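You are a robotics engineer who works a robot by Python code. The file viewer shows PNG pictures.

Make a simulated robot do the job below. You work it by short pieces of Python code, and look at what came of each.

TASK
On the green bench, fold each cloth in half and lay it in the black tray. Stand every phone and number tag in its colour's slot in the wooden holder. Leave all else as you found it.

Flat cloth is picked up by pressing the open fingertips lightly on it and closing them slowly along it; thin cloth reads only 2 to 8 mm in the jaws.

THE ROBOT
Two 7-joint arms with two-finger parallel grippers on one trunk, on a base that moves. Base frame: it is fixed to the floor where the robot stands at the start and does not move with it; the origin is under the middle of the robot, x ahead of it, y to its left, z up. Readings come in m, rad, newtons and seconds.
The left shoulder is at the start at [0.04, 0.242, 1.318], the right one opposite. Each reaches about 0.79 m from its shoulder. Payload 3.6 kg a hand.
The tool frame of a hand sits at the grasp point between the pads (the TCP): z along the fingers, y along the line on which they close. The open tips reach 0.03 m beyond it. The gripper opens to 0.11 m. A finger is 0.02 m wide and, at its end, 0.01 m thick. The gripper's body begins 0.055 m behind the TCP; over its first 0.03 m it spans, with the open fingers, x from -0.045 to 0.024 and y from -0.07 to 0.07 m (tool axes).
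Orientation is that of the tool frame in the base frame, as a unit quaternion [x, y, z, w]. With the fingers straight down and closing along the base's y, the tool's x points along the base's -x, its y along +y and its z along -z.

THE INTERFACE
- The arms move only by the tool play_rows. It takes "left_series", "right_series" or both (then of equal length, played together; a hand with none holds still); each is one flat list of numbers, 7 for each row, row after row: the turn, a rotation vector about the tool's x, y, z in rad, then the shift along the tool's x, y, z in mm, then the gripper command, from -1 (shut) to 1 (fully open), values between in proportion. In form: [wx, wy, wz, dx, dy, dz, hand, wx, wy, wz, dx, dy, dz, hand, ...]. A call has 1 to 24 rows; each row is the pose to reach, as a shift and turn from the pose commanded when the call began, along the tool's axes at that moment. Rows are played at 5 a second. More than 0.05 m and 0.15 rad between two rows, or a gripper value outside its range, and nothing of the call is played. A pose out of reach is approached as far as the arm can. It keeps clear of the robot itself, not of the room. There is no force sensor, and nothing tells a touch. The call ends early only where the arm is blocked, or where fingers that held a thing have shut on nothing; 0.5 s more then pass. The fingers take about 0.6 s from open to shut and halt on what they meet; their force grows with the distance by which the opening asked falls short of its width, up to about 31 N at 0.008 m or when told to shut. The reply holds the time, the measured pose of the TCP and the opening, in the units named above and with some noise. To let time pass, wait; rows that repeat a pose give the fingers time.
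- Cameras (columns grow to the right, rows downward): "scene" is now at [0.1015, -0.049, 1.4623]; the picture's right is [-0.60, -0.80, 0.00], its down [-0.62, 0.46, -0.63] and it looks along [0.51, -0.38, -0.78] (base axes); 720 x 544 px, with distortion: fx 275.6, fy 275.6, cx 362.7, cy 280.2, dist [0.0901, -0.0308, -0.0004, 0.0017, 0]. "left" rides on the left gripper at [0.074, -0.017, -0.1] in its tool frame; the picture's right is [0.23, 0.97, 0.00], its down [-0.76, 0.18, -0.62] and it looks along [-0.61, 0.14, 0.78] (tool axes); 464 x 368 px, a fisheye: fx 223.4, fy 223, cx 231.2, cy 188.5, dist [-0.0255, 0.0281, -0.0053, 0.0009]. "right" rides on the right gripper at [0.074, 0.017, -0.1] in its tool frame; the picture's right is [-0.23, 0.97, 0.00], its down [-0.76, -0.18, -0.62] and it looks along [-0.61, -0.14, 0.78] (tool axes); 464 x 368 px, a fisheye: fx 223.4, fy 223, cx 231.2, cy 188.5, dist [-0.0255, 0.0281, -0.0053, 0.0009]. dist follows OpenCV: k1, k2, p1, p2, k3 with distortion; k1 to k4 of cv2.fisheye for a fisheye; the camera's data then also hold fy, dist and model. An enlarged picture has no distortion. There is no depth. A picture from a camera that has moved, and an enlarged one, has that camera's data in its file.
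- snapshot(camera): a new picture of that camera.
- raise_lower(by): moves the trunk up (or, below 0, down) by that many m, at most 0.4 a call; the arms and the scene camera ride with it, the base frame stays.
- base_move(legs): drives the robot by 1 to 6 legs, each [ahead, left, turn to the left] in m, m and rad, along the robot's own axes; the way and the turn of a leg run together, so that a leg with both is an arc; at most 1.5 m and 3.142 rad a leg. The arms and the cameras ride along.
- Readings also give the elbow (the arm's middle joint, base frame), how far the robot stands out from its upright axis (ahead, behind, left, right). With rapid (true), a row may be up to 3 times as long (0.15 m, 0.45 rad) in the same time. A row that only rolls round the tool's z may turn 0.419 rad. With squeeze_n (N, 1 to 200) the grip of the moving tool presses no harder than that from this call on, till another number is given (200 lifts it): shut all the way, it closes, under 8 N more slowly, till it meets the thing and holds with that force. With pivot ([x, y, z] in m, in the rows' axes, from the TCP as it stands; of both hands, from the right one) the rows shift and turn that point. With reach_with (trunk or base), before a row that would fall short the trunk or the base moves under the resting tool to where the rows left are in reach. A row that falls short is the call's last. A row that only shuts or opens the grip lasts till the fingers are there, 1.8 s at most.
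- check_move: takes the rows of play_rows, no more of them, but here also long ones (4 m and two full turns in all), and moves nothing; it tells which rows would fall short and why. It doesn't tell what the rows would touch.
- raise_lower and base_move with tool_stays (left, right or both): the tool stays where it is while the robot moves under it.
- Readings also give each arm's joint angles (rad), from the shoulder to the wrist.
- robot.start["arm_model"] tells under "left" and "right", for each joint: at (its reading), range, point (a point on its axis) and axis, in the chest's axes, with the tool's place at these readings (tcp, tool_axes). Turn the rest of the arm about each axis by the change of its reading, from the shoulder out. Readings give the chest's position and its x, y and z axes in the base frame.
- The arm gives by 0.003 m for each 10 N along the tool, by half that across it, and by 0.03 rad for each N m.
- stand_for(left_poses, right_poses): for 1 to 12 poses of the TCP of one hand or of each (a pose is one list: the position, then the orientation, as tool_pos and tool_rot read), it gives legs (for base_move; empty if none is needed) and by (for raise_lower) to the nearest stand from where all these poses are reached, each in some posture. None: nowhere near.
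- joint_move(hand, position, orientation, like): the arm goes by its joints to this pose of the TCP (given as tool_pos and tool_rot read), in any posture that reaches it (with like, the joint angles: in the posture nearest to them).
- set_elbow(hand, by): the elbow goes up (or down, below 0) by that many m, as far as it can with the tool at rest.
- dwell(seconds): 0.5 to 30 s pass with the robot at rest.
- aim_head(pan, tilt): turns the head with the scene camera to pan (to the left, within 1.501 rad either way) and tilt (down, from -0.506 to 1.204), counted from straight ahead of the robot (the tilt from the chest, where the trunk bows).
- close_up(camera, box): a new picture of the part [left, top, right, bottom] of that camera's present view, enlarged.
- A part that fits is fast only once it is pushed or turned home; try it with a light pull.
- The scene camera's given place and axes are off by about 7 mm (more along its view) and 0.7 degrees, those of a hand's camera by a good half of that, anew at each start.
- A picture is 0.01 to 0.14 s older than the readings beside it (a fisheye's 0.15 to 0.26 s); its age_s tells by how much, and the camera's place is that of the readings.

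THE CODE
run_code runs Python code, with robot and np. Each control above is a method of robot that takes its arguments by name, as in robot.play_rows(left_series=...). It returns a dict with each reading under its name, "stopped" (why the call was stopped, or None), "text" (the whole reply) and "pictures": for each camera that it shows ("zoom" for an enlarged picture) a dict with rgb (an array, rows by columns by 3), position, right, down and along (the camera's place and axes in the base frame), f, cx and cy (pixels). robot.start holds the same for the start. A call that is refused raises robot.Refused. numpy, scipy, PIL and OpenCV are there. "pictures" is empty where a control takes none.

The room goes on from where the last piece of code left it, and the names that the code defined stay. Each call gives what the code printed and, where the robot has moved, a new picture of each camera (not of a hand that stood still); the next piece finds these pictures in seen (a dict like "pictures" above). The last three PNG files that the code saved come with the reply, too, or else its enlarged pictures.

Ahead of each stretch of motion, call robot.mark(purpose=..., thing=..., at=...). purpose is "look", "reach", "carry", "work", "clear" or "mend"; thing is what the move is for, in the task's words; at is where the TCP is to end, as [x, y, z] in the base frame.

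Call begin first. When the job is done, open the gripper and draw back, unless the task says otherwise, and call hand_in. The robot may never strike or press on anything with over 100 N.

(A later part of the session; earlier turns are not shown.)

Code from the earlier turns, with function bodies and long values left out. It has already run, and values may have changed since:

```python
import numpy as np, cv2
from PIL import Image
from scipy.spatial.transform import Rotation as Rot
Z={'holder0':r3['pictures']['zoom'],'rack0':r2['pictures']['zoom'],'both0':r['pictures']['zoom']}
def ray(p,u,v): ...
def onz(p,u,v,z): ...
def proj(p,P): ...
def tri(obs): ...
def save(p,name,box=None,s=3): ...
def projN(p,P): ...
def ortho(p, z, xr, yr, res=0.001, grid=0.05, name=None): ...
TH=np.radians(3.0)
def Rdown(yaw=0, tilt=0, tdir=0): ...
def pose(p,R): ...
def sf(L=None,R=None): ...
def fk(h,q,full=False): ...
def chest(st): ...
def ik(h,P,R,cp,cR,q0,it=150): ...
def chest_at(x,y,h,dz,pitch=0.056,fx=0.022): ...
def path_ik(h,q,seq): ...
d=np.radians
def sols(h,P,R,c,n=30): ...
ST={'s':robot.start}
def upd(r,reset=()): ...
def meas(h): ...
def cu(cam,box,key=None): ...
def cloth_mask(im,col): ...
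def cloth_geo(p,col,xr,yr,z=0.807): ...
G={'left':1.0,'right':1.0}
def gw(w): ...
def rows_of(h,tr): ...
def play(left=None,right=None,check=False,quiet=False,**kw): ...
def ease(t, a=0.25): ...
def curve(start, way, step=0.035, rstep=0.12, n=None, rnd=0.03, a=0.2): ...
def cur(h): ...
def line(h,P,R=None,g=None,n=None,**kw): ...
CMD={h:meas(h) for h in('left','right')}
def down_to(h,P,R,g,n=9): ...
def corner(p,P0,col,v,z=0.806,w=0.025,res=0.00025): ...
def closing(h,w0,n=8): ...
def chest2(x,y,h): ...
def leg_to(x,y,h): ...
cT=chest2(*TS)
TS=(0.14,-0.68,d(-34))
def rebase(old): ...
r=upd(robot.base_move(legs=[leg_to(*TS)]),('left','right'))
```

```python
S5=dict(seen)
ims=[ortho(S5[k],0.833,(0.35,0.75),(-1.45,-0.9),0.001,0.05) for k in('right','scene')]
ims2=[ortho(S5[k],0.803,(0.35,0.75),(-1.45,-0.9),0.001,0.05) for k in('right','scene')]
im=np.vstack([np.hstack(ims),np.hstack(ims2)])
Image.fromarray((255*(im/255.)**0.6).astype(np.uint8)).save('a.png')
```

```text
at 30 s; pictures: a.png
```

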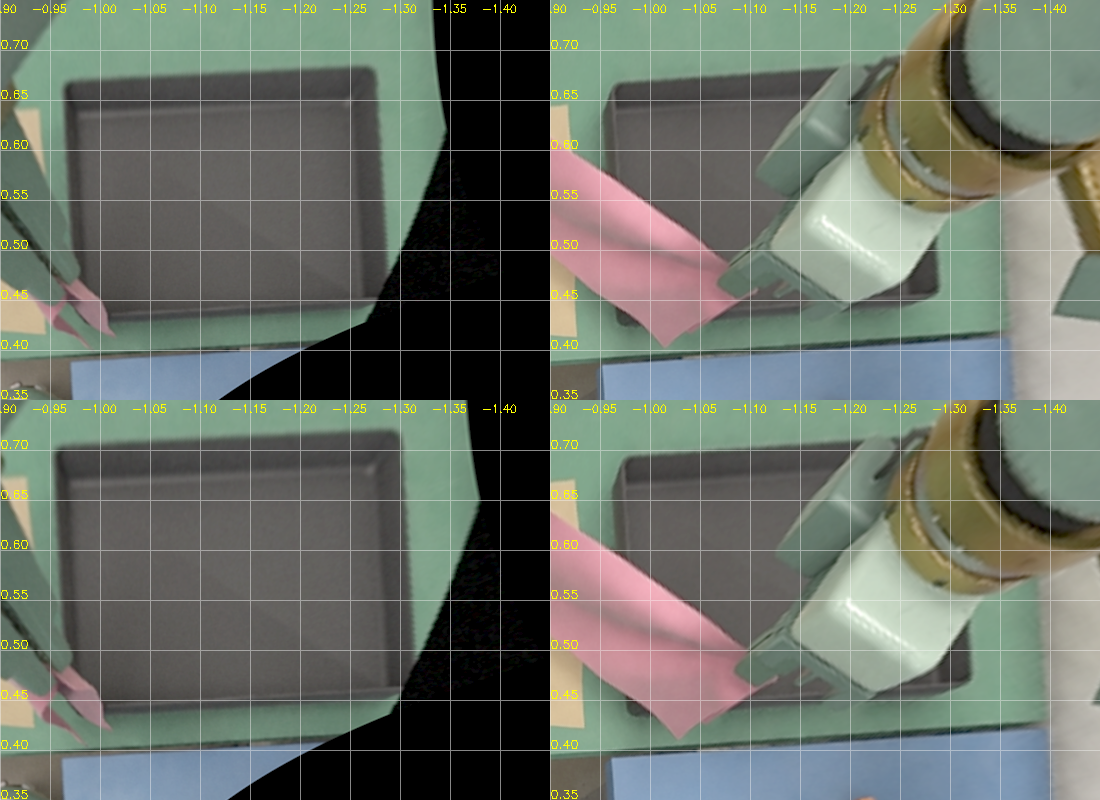

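```python
SP={'half':0.103}
def pairR(psi,tau): return Rdown(d(90)+psi,tau,psi)
def pair_poses(C,psi,tau,g):
    R=pairR(psi,tau);u=np.array([-np.sin(psi),np.cos(psi),0]);t=R.apply([0,0,0.03])
    return (np.array(C)+SP['half']*u-t,R,g),(np.array(C)-SP['half']*u-t,R,g)
def pair_now():
    tl=CMD['left'][0]+CMD['left'][1].apply([0,0,.03]);tr_=CMD['right'][0]+CMD['right'][1].apply([0,0,.03])
    u=tl-tr_;psi=np.arctan2(-u[0],u[1]);z=CMD['left'][1].apply([0,0,1])
    return (tl+tr_)/2,psi,np.arcsin(z[0]*np.cos(psi)+z[1]*np.sin(psi)),np.linalg.norm(u)/2
def pair_curve(way,**kw):
    # way: (tip centre, yaw, tilt, grip)
    C,psi,tau,half=pair_now()
    tr=curve((C,pairR(psi,tau),G['left']),[(np.array(c,float),pairR(p,t),g) for c,p,t,g in way],**kw)
    L=[];Rr=[]
    for P,R,g in tr:
        u=R.apply([-1,0,0]);t=R.apply([0,0,.03])
        L.append((P+SP['half']*u-t,R,g));Rr.append((P-SP['half']*u-t,R,g))
    return dict(left=L,right=Rr)
print(pair_now());SP['half']=0.103
YT=d(2.9)
def trayC(x,z): return [x,-1.126+(x-0.557)*np.tan(YT),z]
T=pair_curve([(trayC(0.60,0.965),d(-4),d(10),-1),(trayC(0.648,0.945),YT,d(14),-1)],step=0.028,rstep=0.07)
print(len(T['left']),T['left'][0][0],T['right'][0][0],T['left'][-1][0],T['right'][-1][0])
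c=play(**T,check=True);print(c)
if c.startswith('every'):
    r=play(**T)
    cu('scene',[230,170,480,400])
```

```text
(array([ 0.472 , -0.913 ,  0.9691]), np.float64(-0.6069790132041814), np.float64(-0.0007612282899649945), np.float64(0.10331315934083256))
14 [ 0.5323 -0.8319  0.9991] [ 0.4165 -1.0023  0.9989] [ 0.6355 -1.0189  0.9741] [ 0.646  -1.2246  0.9741]
every row is in reach
left at [ 0.6357 -1.0186  0.9747] err mm [0.2 0.3 0.6] rot err [-0.003  0.     0.   ] w 0.002 q [ 2.    0.04 -1.77  1.17 -2.12  1.84 -0.39]
right at [ 0.6454 -1.2239  0.9752] err mm [-0.6  0.7  1.1] rot err [-0.003  0.    -0.001] w 0.002 q [ 1.86  0.19 -1.55  0.6  -2.02  1.69  0.82]
at 35 s; pictures: scene, right, left, 070_zoom.png
```

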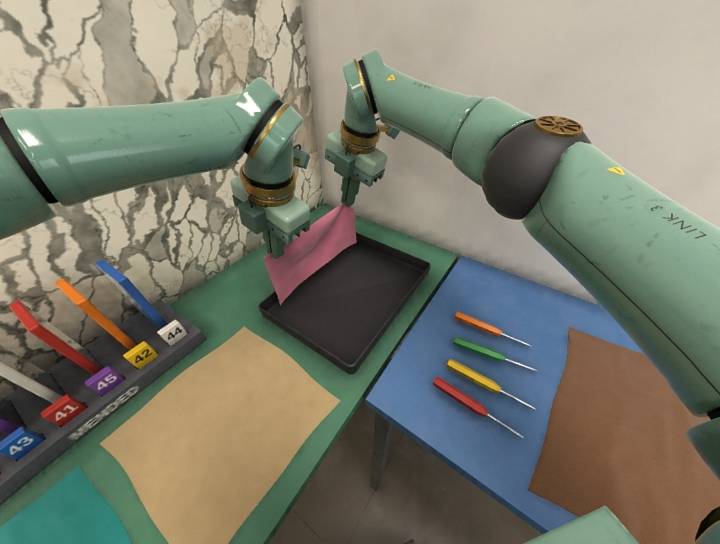

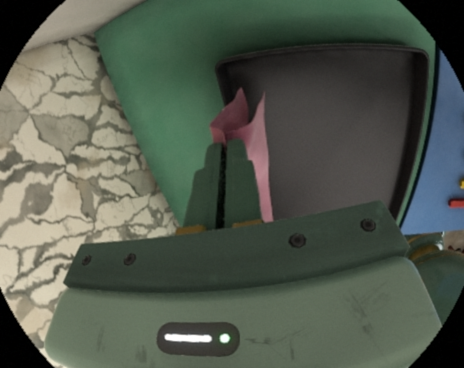

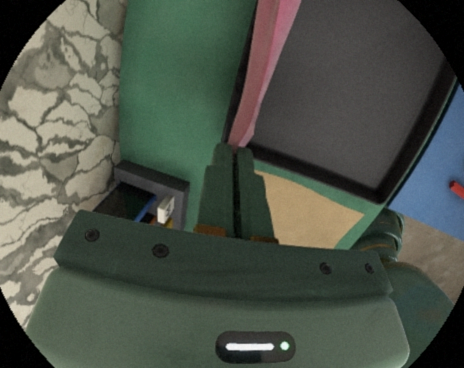

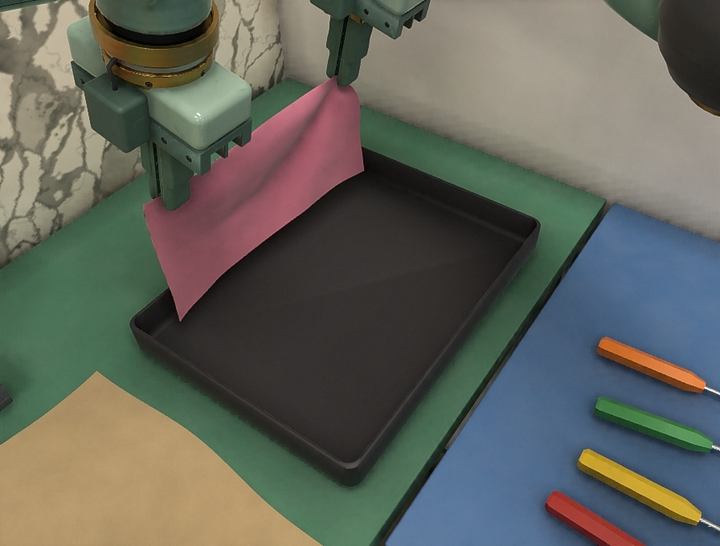

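```python
print(tri([(seen['zoom'],363,171),(seen['right'],264,93)]) if 'zoom' in seen else seen.keys())
T=pair_curve([(trayC(0.640,0.915),YT,d(15),-1),(trayC(0.585,0.872),YT,d(18),-1),(trayC(0.535,0.824),YT,d(20),-1),(trayC(0.522,0.818),YT,d(20),-1)],step=0.016,rnd=0.012)
c=play(**T,check=True);print(len(T['left']),c)
if c.startswith('every'):
    robot.mark(purpose='carry',thing='pink cloth',at=[float(v) for v in T['left'][-1][0]])
    r=play(**T)
    cu('scene',[230,170,480,400]);cu('right',[60,20,360,250])
```

```text
dict_keys(['scene', 'right', 'left'])
15 every row is in reach
left at [ 0.5061 -1.0254  0.8472] err mm [-0.4  0.   1. ] rot err [-0.    -0.004  0.001] w 0.002 q [ 1.79 -0.16 -1.87  1.38 -2.36  1.8   0.11]
right at [ 0.5173 -1.2311  0.8472] err mm [0.3 0.1 1. ] rot err [ 0.003  0.002 -0.001] w 0.002 q [ 1.54  0.78 -1.48  1.5  -2.13  1.33  1.27]
at 39 s; pictures: scene, right, left, 074_zoom.png, 075_zoom.png
```

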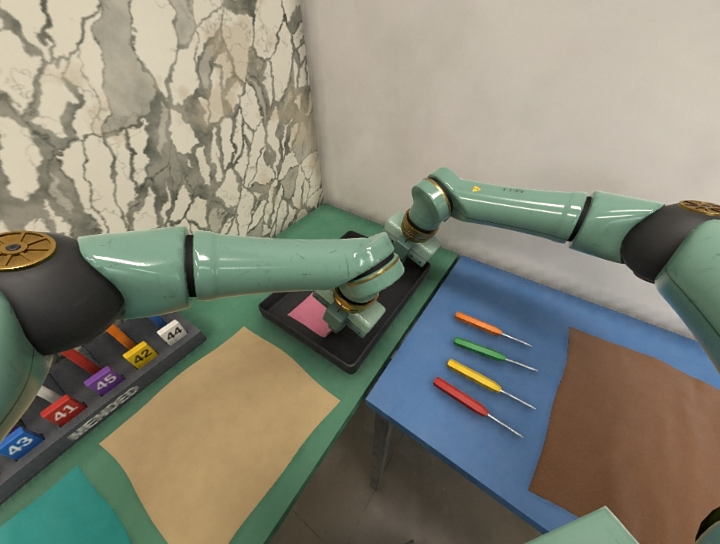

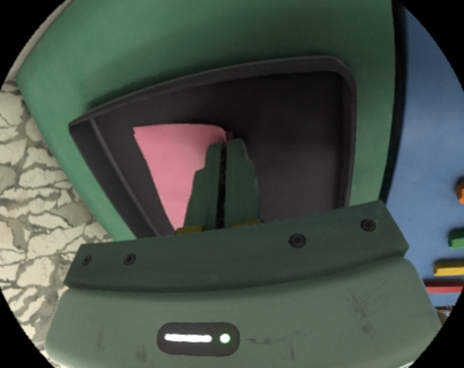

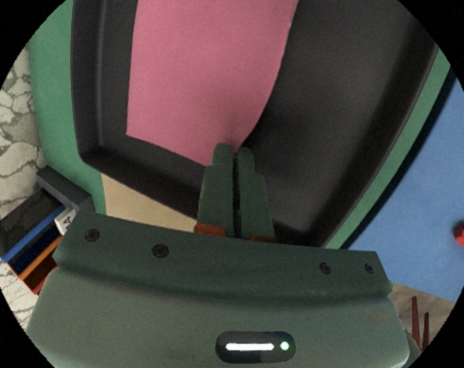

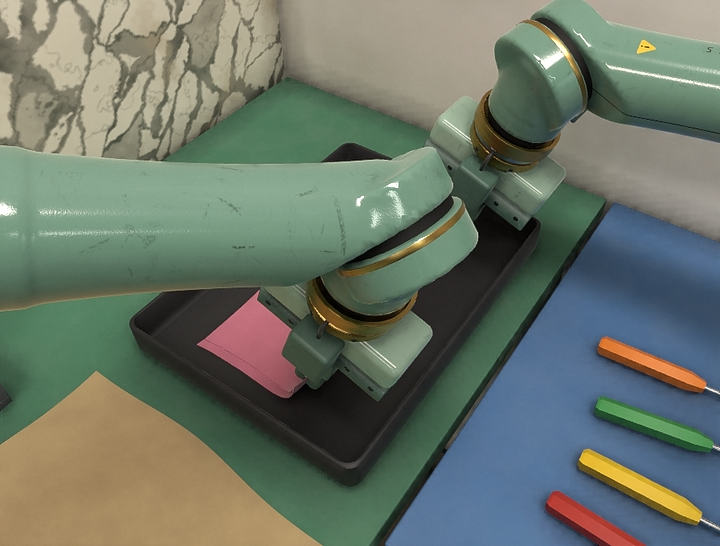

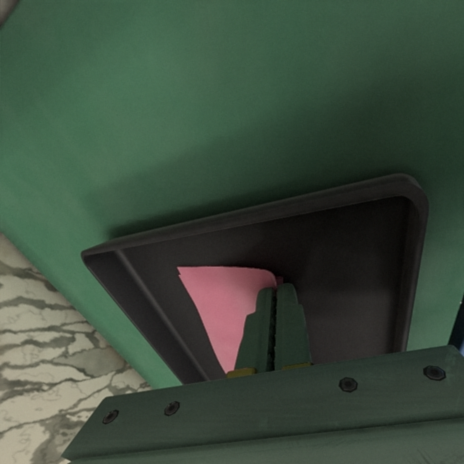

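```python
for k in('left','scene'): Pb,Cb=cloth_geo(seen[k] if k=='scene' else S5[k],'beige',(0.36,0.70),(-0.96,-0.64),0.802)
C,psi,tau,half=pair_now()
def release(w=0.022):
    C,psi,tau,half=pair_now()
    L=[];R=[]
    for ww,dx,dz in((0.012,0,0),(w,-0.002,0.001),(w,-0.004,0.005)):
        a,b=pair_poses(C+[dx,0,dz],psi,tau,gw(ww));L.append(a);R.append(b)
    return L,R
def pair_from(L,R,way,**kw):
    sv=dict(CMD),dict(G)
    CMD['left']=L[-1][:2];CMD['right']=R[-1][:2];G['left']=L[-1][2]
    T=pair_curve(way,**kw);CMD.update(sv[0]);G.update(sv[1])
    return dict(left=L+T['left'],right=R+T['right'])
L,R=release()
T=pair_from(L,R,[(C+[-0.008,0,0.085],psi,d(12),gw(0.04)),([0.542,-0.87,0.90],d(2.6),0,gw(0.05)),([0.543,-0.80,0.875],d(2.6),0,gw(0.05))],step=0.03,rnd=0.03)
c=play(**T,check=True);print(len(T['left']),c)
path_ik('left',r['left_joint angles'],[(str(i),T['left'][i][0],T['left'][i][1],chest(r)) for i in(10,15,-1)])
if c.startswith('every'):
    robot.mark(purpose='clear',thing='pink cloth',at=[float(v) for v in T['left'][7][0]])
    r=play(**T)
    cu('scene',[230,200,450,400])
```

```text
beige centre [ 0.5977 -0.8414] area 0.0290 {'fl': array([ 0.66 , -0.681]), 'fr': array([ 0.671, -0.923]), 'nl': array([ 0.649, -0.683]), 'nr': array([ 0.473, -0.93 ])}
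beige centre [ 0.5471 -0.8114] area 0.0580 {'fl': array([ 0.657, -0.681]), 'fr': array([ 0.668, -0.922]), 'nl': array([ 0.421, -0.731]), 'nr': array([ 0.425, -0.932])}
21 left hand would fall short: row 21 (row 21: joint 4 at its end (1 is at the shoulder); short by 0.005 m and 0.0 rad; the last pose is in reach with the trunk moved by 0.05 m; with reach_with the robot looks for a place from which the rows are in reach)
    10 [ 2.09  0.2  -1.87  1.85 -1.92  1.61  0.19] err 0.000 elbow [ 0.62 -0.68  1.2 ]
    15 [ 2.    0.72 -1.78  2.3  -2.03  1.71  0.11] err 0.000 elbow [ 0.67 -0.53  1.16]
    -1 [ 1.81  1.06 -1.69  2.49 -2.21  1.82 -0.04] err 0.012 elbow [ 0.65 -0.43  1.12]
at 39 s; pictures: scene
```

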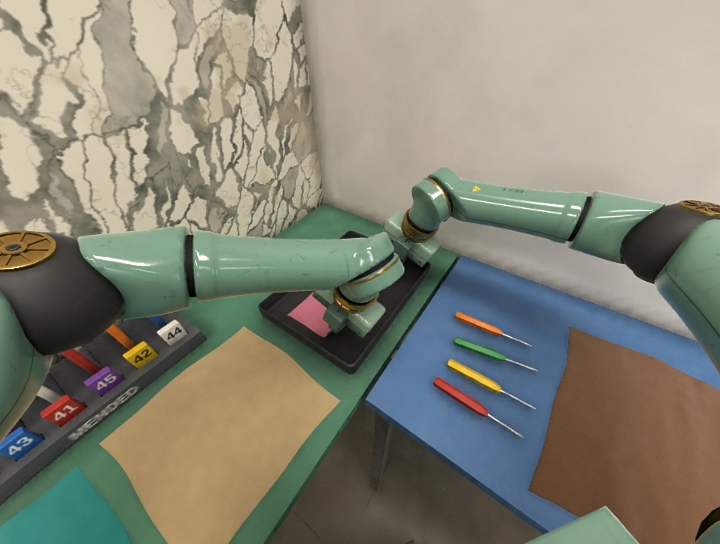

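```python
x0,y0,h0=r['robot x, y, heading']
cB=chest_at(x0,y0,h0,-0.118,0.152,0.056)
for h,i in(('left',0),('right',1)):
    seq=[(nm,*pair_poses(C_,d(2.7),d(t),0)[i][:2],cB) for nm,C_,t in(('hover',[0.543,-0.81,0.86],0),('grasp',[0.543,-0.80,0.80],0),('lift',[0.543,-0.80,0.90],0),('lift2',[0.543,-0.84,0.96],0),('far',trayC(0.625,0.945),14),('end',trayC(0.495,0.82),20))]
    print(h);path_ik(h,r[h+'_joint angles'],seq)
```

```text
left
    hover [ 1.54  0.95 -1.83  2.32 -2.42  1.62  0.02] err 0.000 elbow [ 0.64 -0.44  1.15]
    grasp [ 1.34  0.95 -1.82  2.23 -2.55  1.53  0.02] err 0.000 elbow [ 0.63 -0.44  1.11]
    lift [ 1.62  1.01 -1.78  2.39 -2.34  1.7  -0.03] err 0.000 elbow [ 0.63 -0.43  1.17]
    lift2 [ 1.85  0.88 -1.78  2.33 -2.12  1.72 -0.  ] err 0.000 elbow [ 0.64 -0.47  1.22]
    far [ 1.85 -0.06 -1.95  1.07 -1.98  1.6  -0.28] err 0.000 elbow [ 0.56 -0.74  1.23]
    end [ 1.63 -0.3  -2.08  1.15 -2.21  1.53  0.19] err 0.000 elbow [ 0.51 -0.79  1.16]
right
    hover [ 1.66  0.02 -1.88  1.39 -2.01  1.49  1.87] err 0.000 elbow [ 0.33 -1.08  1.17]
    grasp [ 1.52 -0.03 -1.9   1.28 -2.09  1.43  1.87] err 0.000 elbow [ 0.33 -1.07  1.13]
    lift [ 1.75  0.01 -1.86  1.43 -1.95  1.53  1.88] err 0.000 elbow [ 0.33 -1.08  1.2 ]
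    lift2 [ 1.88  0.11 -1.83  1.46 -1.86  1.61  1.76] err 0.000 elbow [ 0.32 -1.11  1.24]
    far [ 1.69  0.15 -1.71  0.47 -1.8   1.48  0.79] err 0.000 elbow [ 0.31 -1.12  1.18]
    end [ 1.4   0.74 -1.61  1.35 -2.04  1.08  1.27] err 0.000 elbow [ 0.15 -1.22  1.12]
at 39 s; pictures: none, as the robot has not moved
```

```python
L,R=release()
robot.mark(purpose='clear',thing='pink cloth',at=[float(v) for v in L[-1][0]+[0,0,0.09]])
r=play(left=L,right=R)
r=upd(robot.raise_lower(by=0.09),('left','right'))
print(r['text'])
a=cu('left',[90,0,350,200]);b=cu('right',[80,40,340,240])
```

```text
left at [ 0.502  -1.0257  0.852 ] err mm [-0.5 -0.3  0.8] rot err [-0.002 -0.002  0.001] w 0.0215 q [ 1.8  -0.17 -1.86  1.39 -2.35  1.81  0.11]
right at [ 0.5127 -1.2304  0.8525] err mm [-0.3  0.8  1.3] rot err [-0.    -0.001  0.001] w 0.0218 q [ 1.55  0.8  -1.48  1.53 -2.14  1.34  1.28]
t: 41.4
left_tool_pos: [0.5026, -1.0266, 0.9409]
left_tool_rot: [0.715, -0.677, 0.118, -0.127]
left_gripper_width: 0.0215
left_joint angles: [1.826, -0.239, -2.042, 1.243, -2.058, 1.58, 0.11]
left_elbow: [0.5189, -0.775, 1.2311]
right_tool_pos: [0.5136, -1.2313, 0.9408]
right_tool_rot: [0.713, -0.679, 0.119, -0.127]
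right_gripper_width: 0.0218
right_joint angles: [1.388, 0.7, -1.339, 1.347, -2.201, 1.415, 1.138]
right_elbow: [0.159, -1.212, 1.1342]
trunk travel left (down, up): [-0.323, 0.44]
robot x, y, heading: [0.1377, -0.6847, -0.602]
stands out: [0.66, 0.3, 0.31, 0.49]
chest position: [0.1781, -0.7155, 1.2091]
chest axes: [[0.8185, -0.5597, -0.1296], [0.5645, 0.8254, 0.0004], [0.1067, -0.0735, 0.9916]]
head pan, tilt: [-0.302, 0.799]
at 41 s; pictures: scene, right, left, 081_zoom.png, 082_zoom.png
```

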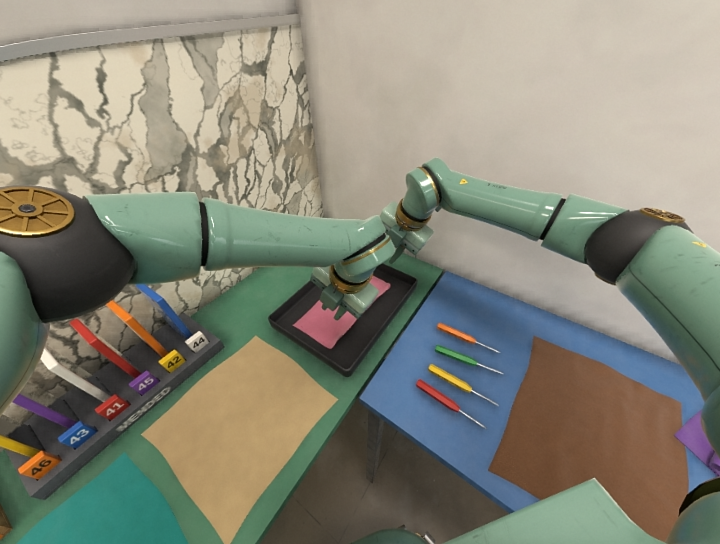

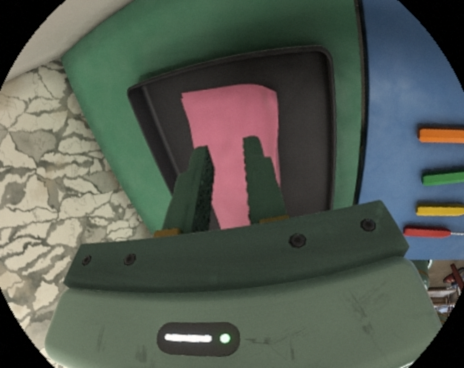

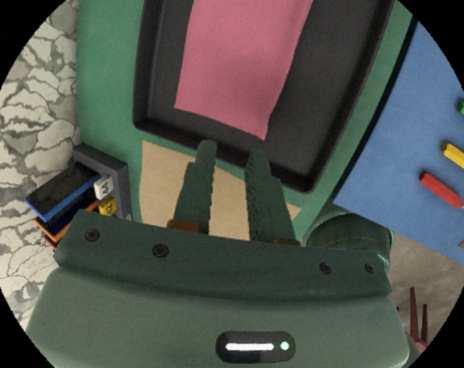

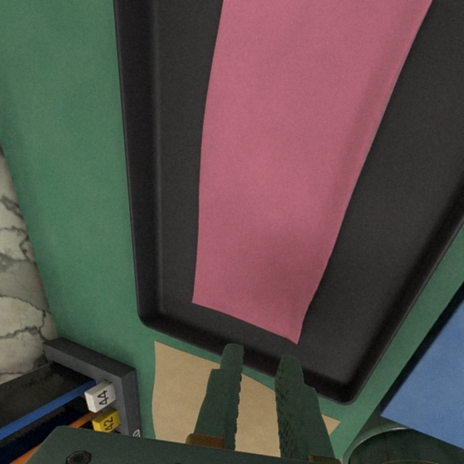

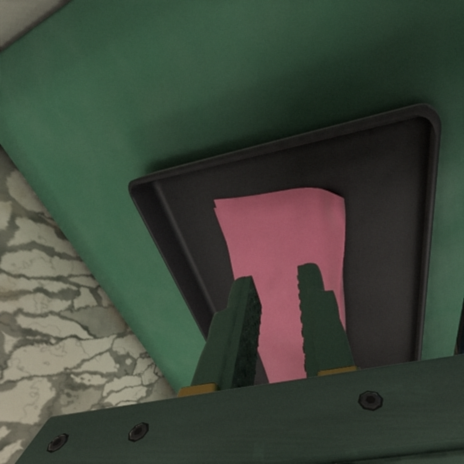

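```python
S6=dict(seen)
c=cu('scene',[130,325,350,544]);Pb,Cb=cloth_geo(c,'beige',(0.36,0.70),(-0.96,-0.64),0.802)
for k in('left','right'): cloth_geo(S6[k],'pink',(0.44,0.70),(-1.3,-0.96),0.808)
T=pair_curve([([0.535,-0.90,0.905],d(2.6),0,gw(0.05)),([0.543,-0.806,0.845],d(2.6),0,gw(0.05))],step=0.035,rnd=0.04)
c=play(**T,check=True);print(len(T['left']),c)
if c.startswith('every'):
    robot.mark(purpose='reach',thing='beige cloth',at=[0.538,-0.703,0.83])
    r=play(**T)
    ims=[ortho(seen_,0.802,(0.37,0.71),(-0.97,-0.63),0.001,0.05) for seen_ in(robot.snapshot(camera='left')['pictures']['left'],robot.snapshot(camera='right')['pictures']['right'])]
    Image.fromarray(np.hstack(ims)).save('a.png')
```

```text
beige centre [ 0.5446 -0.809 ] area 0.0600 {'fl': array([ 0.658, -0.68 ]), 'fr': array([ 0.67 , -0.923]), 'nl': array([ 0.412, -0.692]), 'nr': array([ 0.423, -0.933])}
pink centre [ 0.5646 -1.0732] area 0.0176 {'fl': array([ 0.623, -0.997]), 'fr': array([ 0.63 , -1.132]), 'nl': array([ 0.503, -1.001]), 'nr': array([ 0.509, -1.163])}
pink centre [ 0.5796 -1.1508] area 0.0183 {'fl': array([ 0.627, -1.003]), 'fr': array([ 0.622, -1.252]), 'nl': array([ 0.57 , -1.027]), 'nr': array([ 0.511, -1.244])}
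13 every row is in reach
left at [ 0.5387 -0.702   0.8748] err mm [ 0.4  1.1 -0.2] rot err [-0.01  -0.002 -0.006] w 0.0484 q [ 1.78  0.86 -2.23  2.27 -2.3   1.28  0.2 ]
right at [ 0.5466 -0.9083  0.875 ] err mm [-1.1  0.6  0. ] rot err [-0.004  0.001  0.003] w 0.0488 q [ 1.37  0.02 -1.6   1.32 -2.43  1.76  1.7 ]
at 44 s; pictures: scene, right, left, a.png
```

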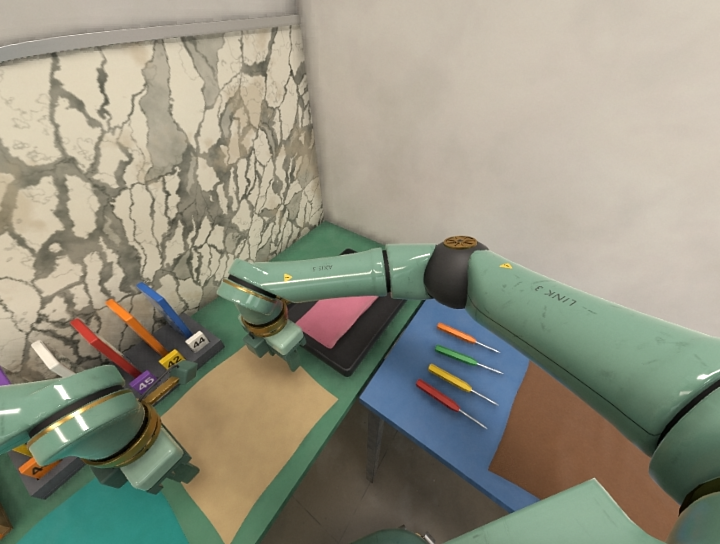

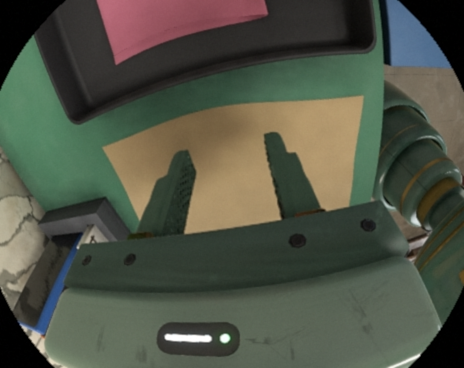

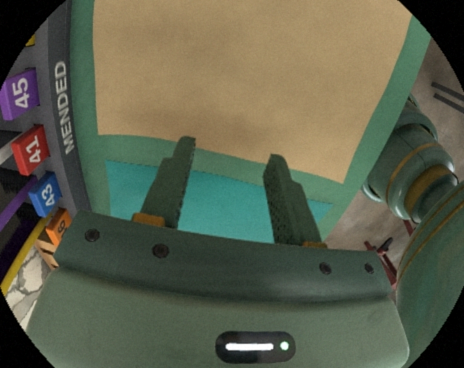

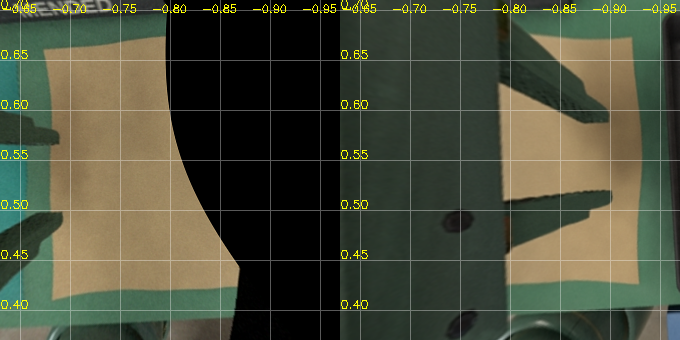

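```python
def press(PL,PR,n=5):
    def tr(h,P):
        P=np.array(P,float);return curve(cur(h),[(P+[0,0,0.005],CMD[h][1],G[h])],n=n-1,a=0.3)+[(P,CMD[h][1],G[h])]
    r=play(left=tr('left',PL),right=tr('right',PR))
    return [(meas(h)[0][2]-CMD[h][0][2])*1000 for h in('left','right')]
e=press([0.540,-0.702,0.8285],[0.550,-0.909,0.8275]);print(e)
if min(e)>1.3 and max(e)<6:
    robot.mark(purpose='work',thing='beige cloth',at=[0.540,-0.702,0.8285])
    r=play(left=closing('left',0.05),right=closing('right',0.05))
```

```text
left at [ 0.541  -0.7012  0.8312] err mm [1.  0.8 2.7] rot err [-0.008 -0.    -0.006] w 0.0484 q [ 1.66  0.82 -2.24  2.18 -2.37  1.21  0.23]
right at [ 0.5489 -0.9084  0.8291] err mm [-1.1  0.6  1.6] rot err [-0.006 -0.     0.003] w 0.0488 q [ 1.29 -0.01 -1.62  1.21 -2.45  1.67  1.68]
[np.float64(2.7000000000000357), np.float64(1.5999999999999348)]
left at [ 0.5397 -0.7016  0.831 ] err mm [-0.3  0.4  2.5] rot err [-0.004 -0.002 -0.   ] w 0.002 q [ 1.67  0.81 -2.25  2.18 -2.37  1.2   0.25]
right at [ 0.5492 -0.9079  0.829 ] err mm [-0.8  1.1  1.5] rot err [-0.004  0.001  0.003] w 0.002 q [ 1.29 -0.01 -1.62  1.2  -2.45  1.67  1.68]
at 49 s; pictures: scene, right, left
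```

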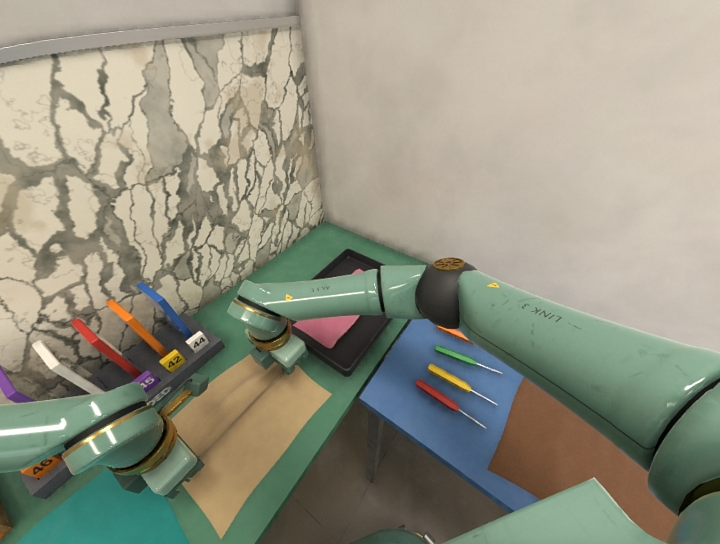

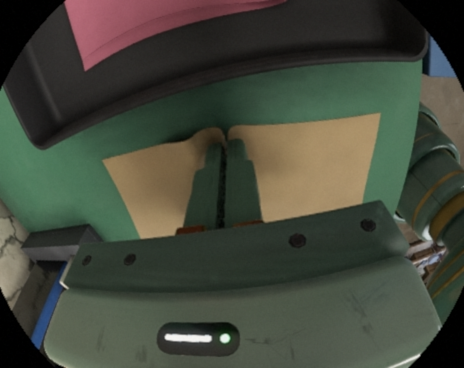

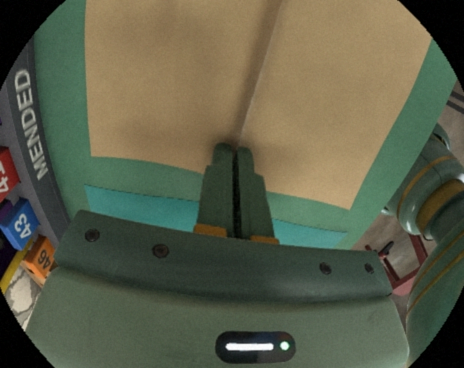

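```python
C,psi,tau,half=pair_now();SP['half']=half;print(C,psi,half)
T=pair_curve([([C[0],C[1],0.90],psi,0,-1),([C[0],C[1]-0.01,0.968],psi,0,-1)],step=0.018,rnd=0.01,a=0.2)
T=pair_from(T['left'],T['right'],[(trayC(0.59,0.968),YT,d(10),-1),(trayC(0.632,0.952),YT,d(14),-1)],step=0.035,rnd=0.05)
c=play(**T,check=True);print(len(T['left']),c)
if c.startswith('every'):
    robot.mark(purpose='work',thing='beige cloth',at=[float(v) for v in T['left'][11][0]])
    r=play(left=T['left'][:12],right=T['right'][:12])
    if not r['stopped'] and r['left_gripper_width']>0.001 and r['right_gripper_width']>0.001:
        robot.mark(purpose='carry',thing='beige cloth',at=[float(v) for v in T['left'][-1][0]])
        r=play(left=T['left'][12:],right=T['right'][12:])
    cu('scene',[230,170,450,400])
```

```text
[ 0.545  -0.8055  0.798 ] 0.04827165033365153 0.10362190888031357
25 right hand would fall short: row 13 (row 13: the arm is stretched; short by 0.007 m and 0.017 rad; the last pose is in reach with the trunk moved by -0.05 m; with reach_with the robot looks for a place from which the rows are in reach)
at 49 s; pictures: scene
```

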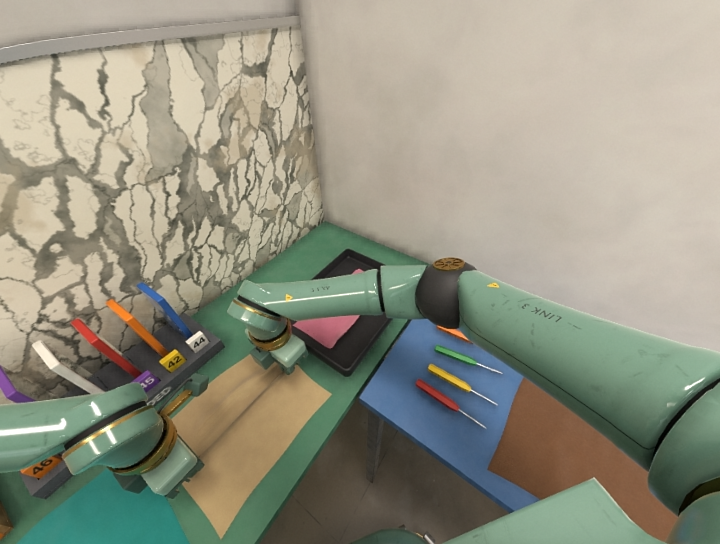

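```python
T=pair_curve([([C[0],C[1],0.90],psi,0,-1),([C[0],C[1]-0.01,0.968],psi,0,-1)],step=0.018,rnd=0.01,a=0.2)
T=pair_from(T['left'],T['right'],[(trayC(0.585,0.968),YT,d(17),-1),(trayC(0.627,0.952),YT,d(21),-1)],step=0.038,rnd=0.04)
c=play(**T,check=True);print(len(T['left']),c)
if c.startswith('every'):
    robot.mark(purpose='work',thing='beige cloth',at=[float(v) for v in T['left'][11][0]])
    r=play(left=T['left'][:12],right=T['right'][:12])
    if not r['stopped'] and r['left_gripper_width']>0.001 and r['right_gripper_width']>0.001:
        robot.mark(purpose='carry',thing='beige cloth',at=[float(v) for v in T['left'][-1][0]])
        r=play(left=T['left'][12:],right=T['right'][12:])
    cu('scene',[230,170,450,400])
```

```text
24 every row is in reach
left at [ 0.5406 -0.7102  0.9979] err mm [ 0.6  1.8 -0.1] rot err [-0.007  0.001 -0.004] w 0.002 q [ 2.09  0.92 -2.09  2.37 -1.98  1.49  0.03]
right at [ 0.5494 -0.9178  0.9988] err mm [-0.6  1.2  0.8] rot err [-0.004  0.001 -0.   ] w 0.002 q [ 1.62  0.06 -1.53  1.42 -2.3   1.96  1.64]
left at [ 0.6106 -1.0183  0.9816] err mm [-0.4  1.2  1.6] rot err [-0.01   0.001 -0.004] w 0.002 q [ 1.88 -0.1  -2.07  1.12 -1.98  1.52 -0.15]
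right at [ 0.6208 -1.2248  0.9808] err mm [-0.7  1.7  0.8] rot err [-0.006  0.004  0.004] w 0.002 q [ 1.53  0.28 -1.32  0.7  -2.16  1.45  0.89]
at 56 s; pictures: scene, right, left, 098_zoom.png
```

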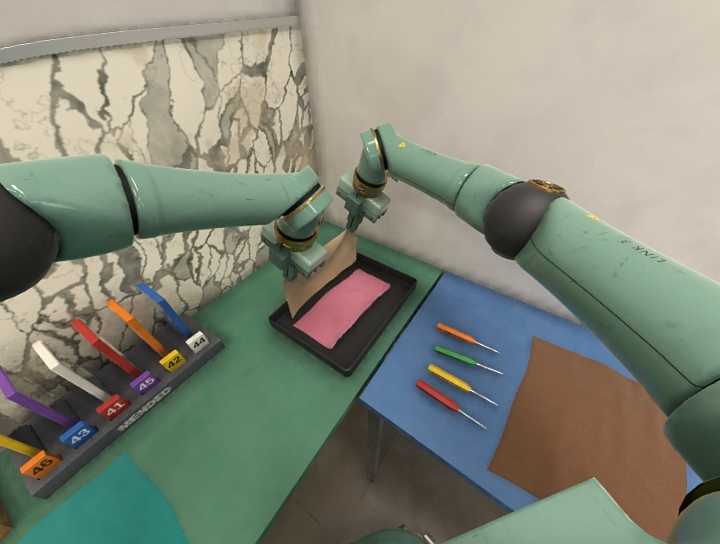

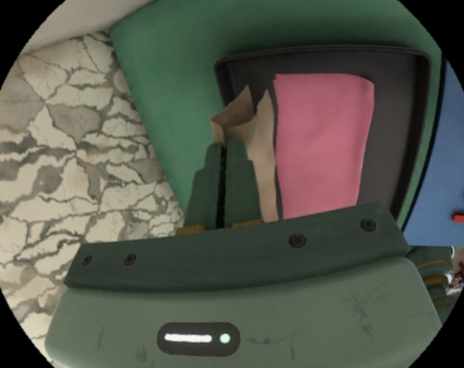

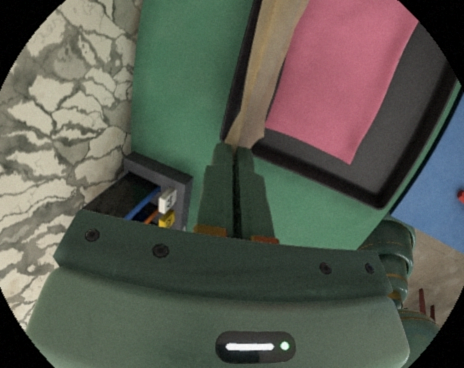

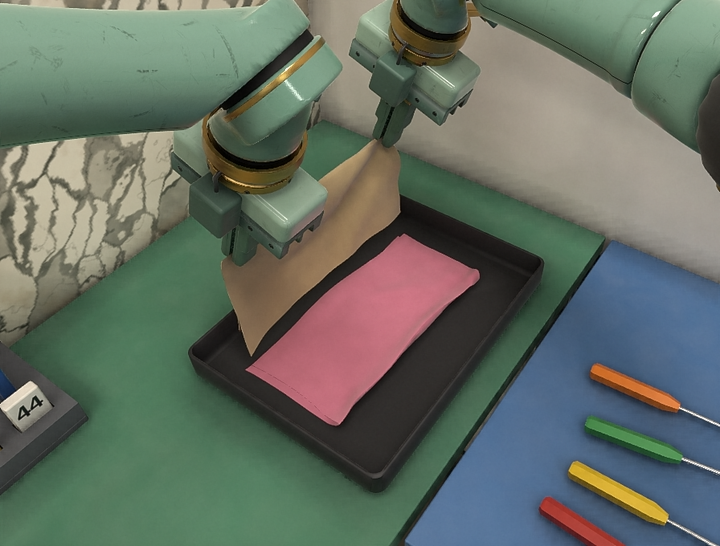

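```python
T=pair_curve([(trayC(0.607,0.922),YT,d(21),-1),(trayC(0.553,0.874),YT,d(20),-1),(trayC(0.510,0.830),YT,d(20),-1),(trayC(0.497,0.823),YT,d(20),-1)],step=0.016,rnd=0.012)
c=play(**T,check=True);print(len(T['left']),c)
if c.startswith('every'):
    robot.mark(purpose='carry',thing='beige cloth',at=[float(v) for v in T['left'][-1][0]])
    r=play(**T)
    cu('scene',[230,220,450,400]);cu('right',[100,60,320,250])
```

```text
15 every row is in reach
left at [ 0.4815 -1.0252  0.8524] err mm [-0.   0.9  1.2] rot err [-0.007 -0.002 -0.   ] w 0.002 q [ 1.6  -0.3  -2.11  1.13 -2.19  1.49  0.2 ]
right at [ 0.4914 -1.2326  0.8524] err mm [-0.6  0.4  1.2] rot err [-0.005 -0.002  0.003] w 0.002 q [ 1.2   0.7  -1.31  1.3  -2.24  1.23  1.15]
at 60 s; pictures: scene, right, left, 102_zoom.png, 103_zoom.png
```

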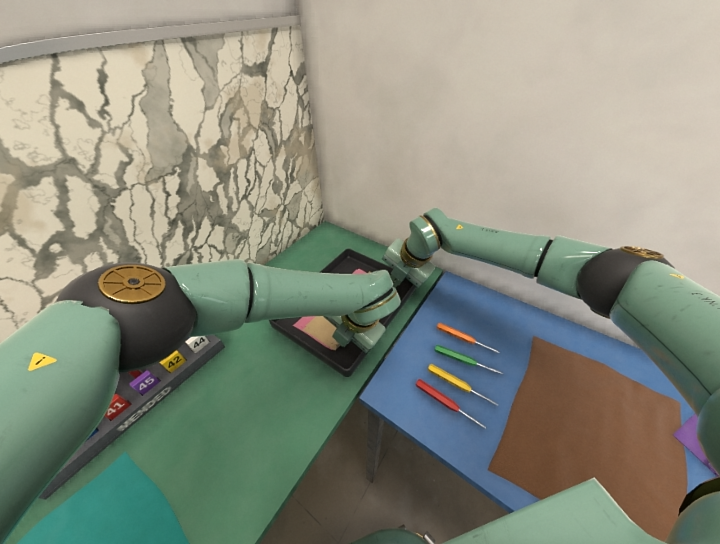

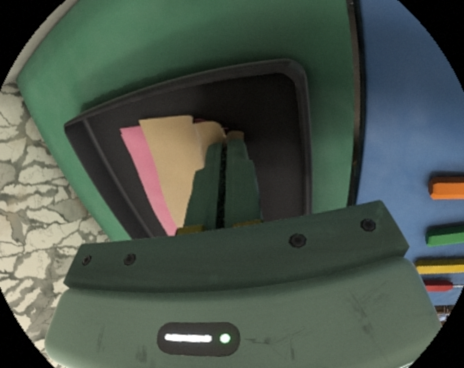

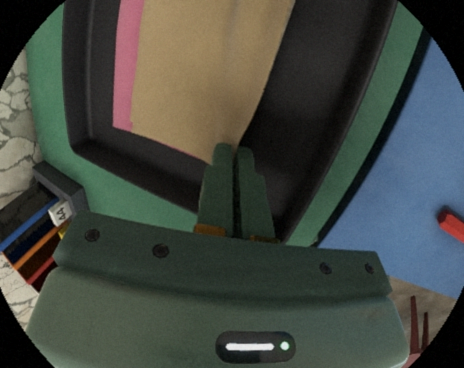

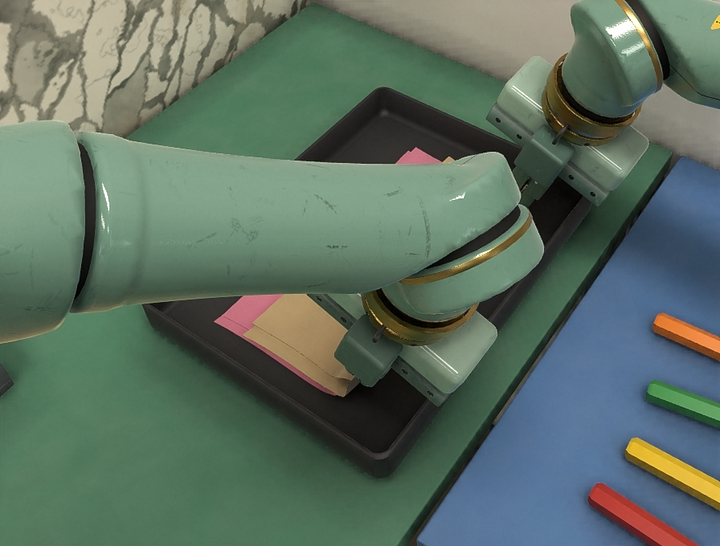

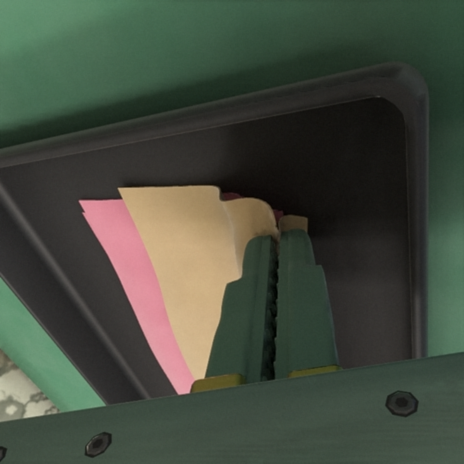

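```python
T=pair_curve([(trayC(0.485,0.823),YT,d(20),-1)],n=3,rnd=0.001)
robot.mark(purpose='carry',thing='beige cloth',at=[float(v) for v in T['left'][-1][0]])
r=play(**T)
cu('scene',[230,220,450,400]);cu('right',[100,60,320,250])
```

```text
left at [ 0.4693 -1.0262  0.8522] err mm [-0.2  0.5  1. ] rot err [-0.007 -0.002 -0.003] w 0.002 q [ 1.6  -0.32 -2.11  1.13 -2.19  1.5   0.22]
right at [ 0.4793 -1.2329  0.8528] err mm [-0.7  0.8  1.6] rot err [-0.008 -0.002  0.003] w 0.002 q [ 1.18  0.74 -1.31  1.35 -2.24  1.23  1.17]
at 61 s; pictures: scene, right, left, 106_zoom.png, 107_zoom.png
```

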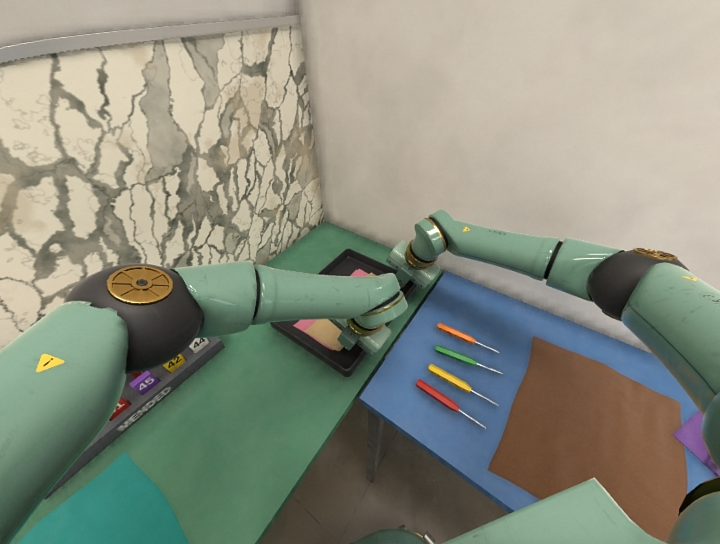

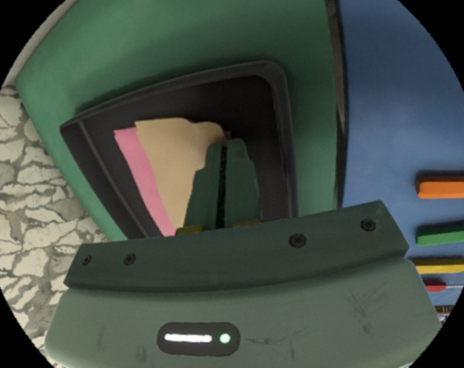

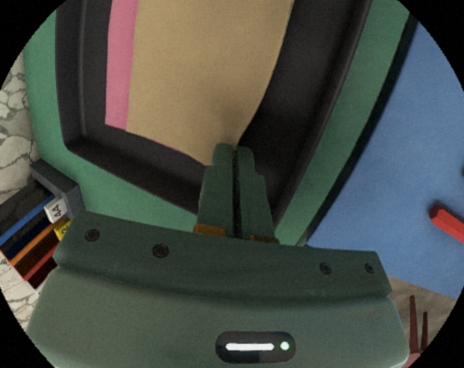

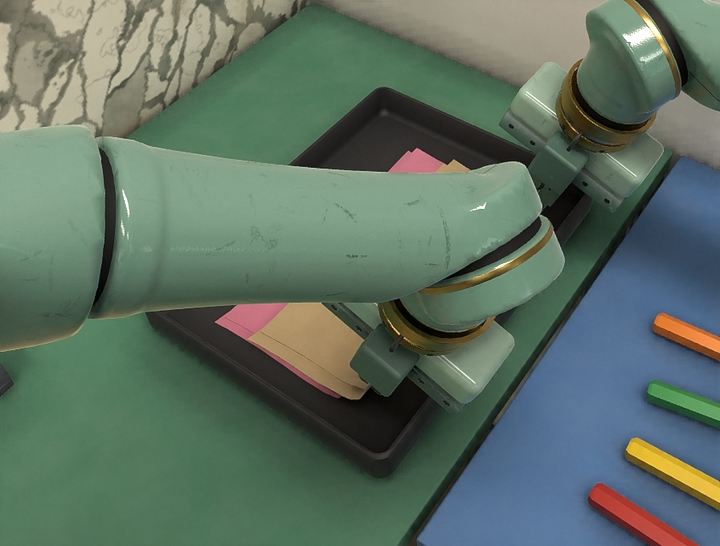

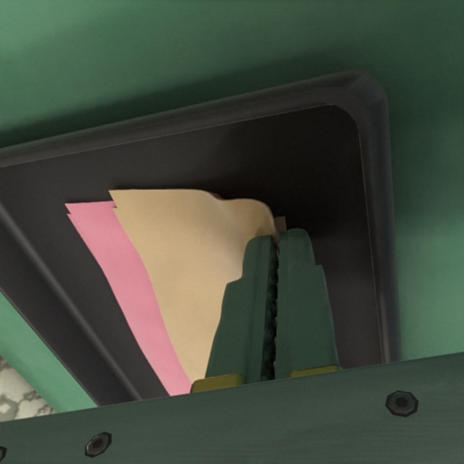

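```python
C,psi,tau,half=pair_now();SP['half']=0.1032
L,R=release()
T=pair_from(L,R,[(C+[-0.008,0,0.075],psi,d(14),gw(0.035)),([0.525,-0.92,0.905],d(2.6),0,gw(0.05)),([0.543,-0.806,0.865],d(2.6),0,gw(0.05))],step=0.032,rnd=0.03)
c=play(**T,check=True);print(len(T['left']),c)
if c.startswith('every'):
    robot.mark(purpose='clear',thing='beige cloth',at=[float(v) for v in T['left'][7][0]])
    r=play(**T)
    Z['traybeige']=cu('scene',[250,230,440,390])
    if not r['stopped']:
        robot.mark(purpose='reach',thing='teal cloth',at=[0.517,-0.43,0.83])
        x0,y0,h0=r['robot x, y, heading']
        r=upd(robot.base_move(legs=[leg_to(x0-0.02,y0+0.272,h0)]),('left','right'));print(r['text'])
        S7={k:robot.snapshot(camera=k)['pictures'][k] for k in('left','right')}
        ims=[ortho(S7[k],0.802,(0.35,0.69),(-0.70,-0.36),0.001,0.05) for k in('left','right')]
        Image.fromarray(np.hstack(ims)).save('a.png');Image.fromarray(Z['traybeige']['rgb']).save('b.png')
```

```text
19 every row is in reach
left at [ 0.539  -0.7018  0.8953] err mm [0.7 1.1 0.3] rot err [-0.004 -0.004 -0.   ] w 0.0499 q [ 1.8   0.89 -2.17  2.31 -2.28  1.35  0.16]
right at [ 0.5465 -0.908   0.8945] err mm [-1.2  1.1 -0.5] rot err [-0.003  0.003  0.003] w 0.0499 q [ 1.39  0.03 -1.56  1.35 -2.44  1.82  1.68]
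t: 68.5
left_tool_pos: [0.5209, -0.4338, 0.8948]
left_tool_rot: [0.724, -0.69, 0.003, 0.0]
left_gripper_width: 0.0499
left_joint angles: [1.798, 0.888, -2.173, 2.302, -2.278, 1.349, 0.162]
left_elbow: [0.617, -0.1909, 1.2129]
right_tool_pos: [0.5295, -0.6404, 0.8947]
right_tool_rot: [0.725, -0.688, -0.001, 0.002]
right_gripper_width: 0.0499
right_joint angles: [1.391, 0.031, -1.562, 1.347, -2.443, 1.822, 1.676]
right_elbow: [0.297, -0.809, 1.1129]
trunk travel left (down, up): [-0.323, 0.44]
robot x, y, heading: [0.1222, -0.4256, -0.599]
stands out: [0.52, 0.31, 0.54, 0.3]
chest position: [0.1593, -0.4477, 1.2101]
chest axes: [[0.8206, -0.5569, -0.1284], [0.5616, 0.8274, 0.0006], [0.1059, -0.0726, 0.9917]]
head pan, tilt: [-0.302, 0.799]
at 68 s; pictures: scene, right, left, a.png, b.png
```

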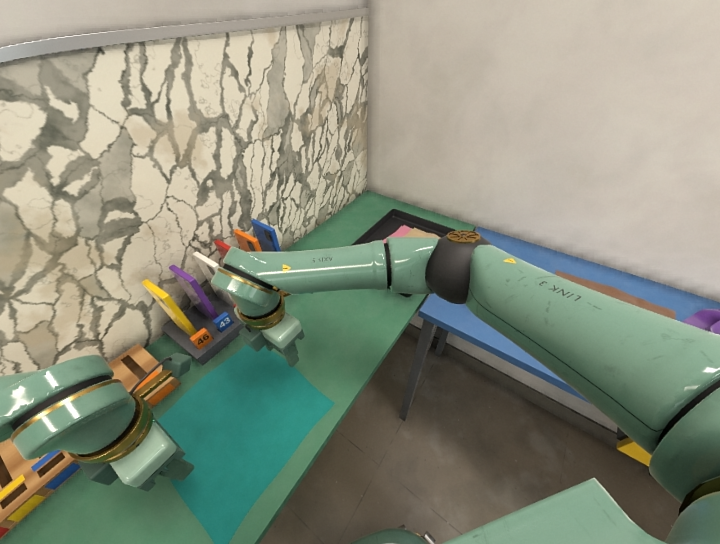

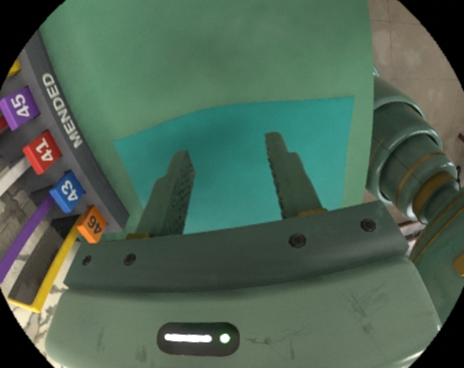

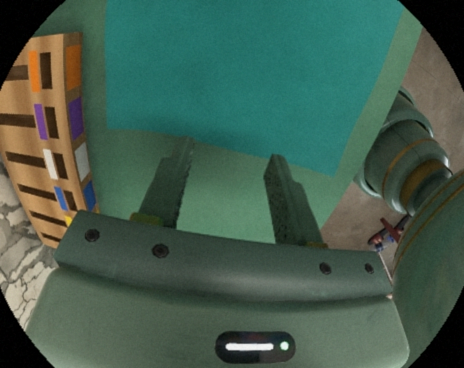

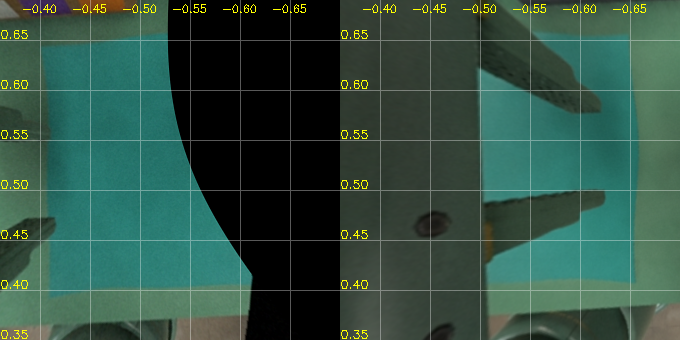

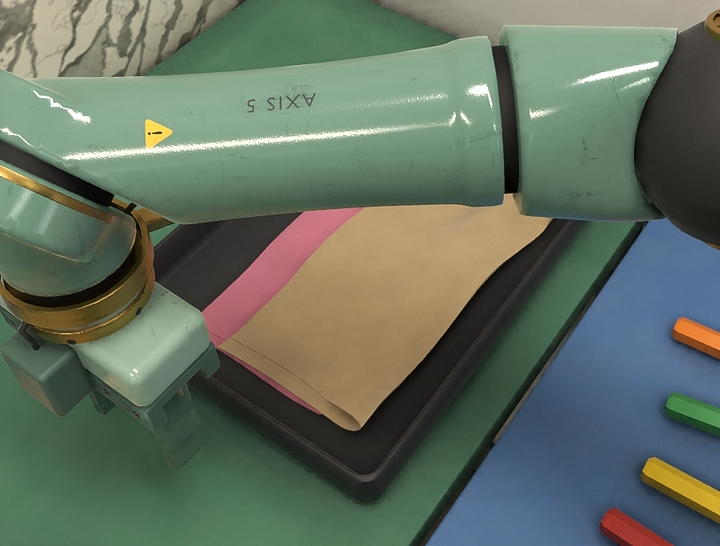

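```python
cu('left',[0,20,130,260],'holdL7');cu('right',[0,50,140,310],'rackR7')
RC=Rdown(d(90)+d(2.8))
CMD['left']=(CMD['left'][0],CMD['left'][1])
def press(PL,PR,R,n=6):
    def tr(h,P):
        P=np.array(P,float);return curve(cur(h),[(P+[0,0,0.03],R,G[h]),(P+[0,0,0.005],R,G[h])],n=n-1,a=0.3,rnd=0.01)+[(P,R,G[h])]
    r=play(left=tr('left',PL),right=tr('right',PR))
    return [(meas(h)[0][2]-CMD[h][0][2])*1000 for h in('left','right')]
e=press([0.522,-0.429,0.8285],[0.5325,-0.636,0.827],RC);print(e)
if min(e)>1.3 and max(e)<6:
    robot.mark(purpose='work',thing='teal cloth',at=[0.522,-0.429,0.8285])
    r=play(left=closing('left',0.05),right=closing('right',0.05))
```

```text
left at [ 0.5214 -0.4283  0.8311] err mm [-0.6  0.7  2.6] rot err [-0.001  0.001  0.002] w 0.0499 q [ 1.62  0.85 -2.2   2.18 -2.4   1.24  0.21]
right at [ 0.5332 -0.6353  0.829 ] err mm [0.7 0.7 2. ] rot err [-0.001  0.001  0.003] w 0.0499 q [ 1.27 -0.02 -1.6   1.19 -2.48  1.69  1.66]
[np.float64(2.5999999999999357), np.float64(2.0000000000000018)]
left at [ 0.5217 -0.4288  0.8311] err mm [-0.3  0.2  2.6] rot err [-0.004  0.001  0.003] w 0.002 q [ 1.62  0.85 -2.2   2.18 -2.4   1.24  0.21]
right at [ 0.5326 -0.6346  0.8292] err mm [0.1 1.4 2.2] rot err [ 0.    -0.003 -0.001] w 0.002 q [ 1.27 -0.02 -1.59  1.2  -2.48  1.69  1.68]
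at 74 s; pictures: scene, right, left, 116_zoom.png, 117_zoom.png
```

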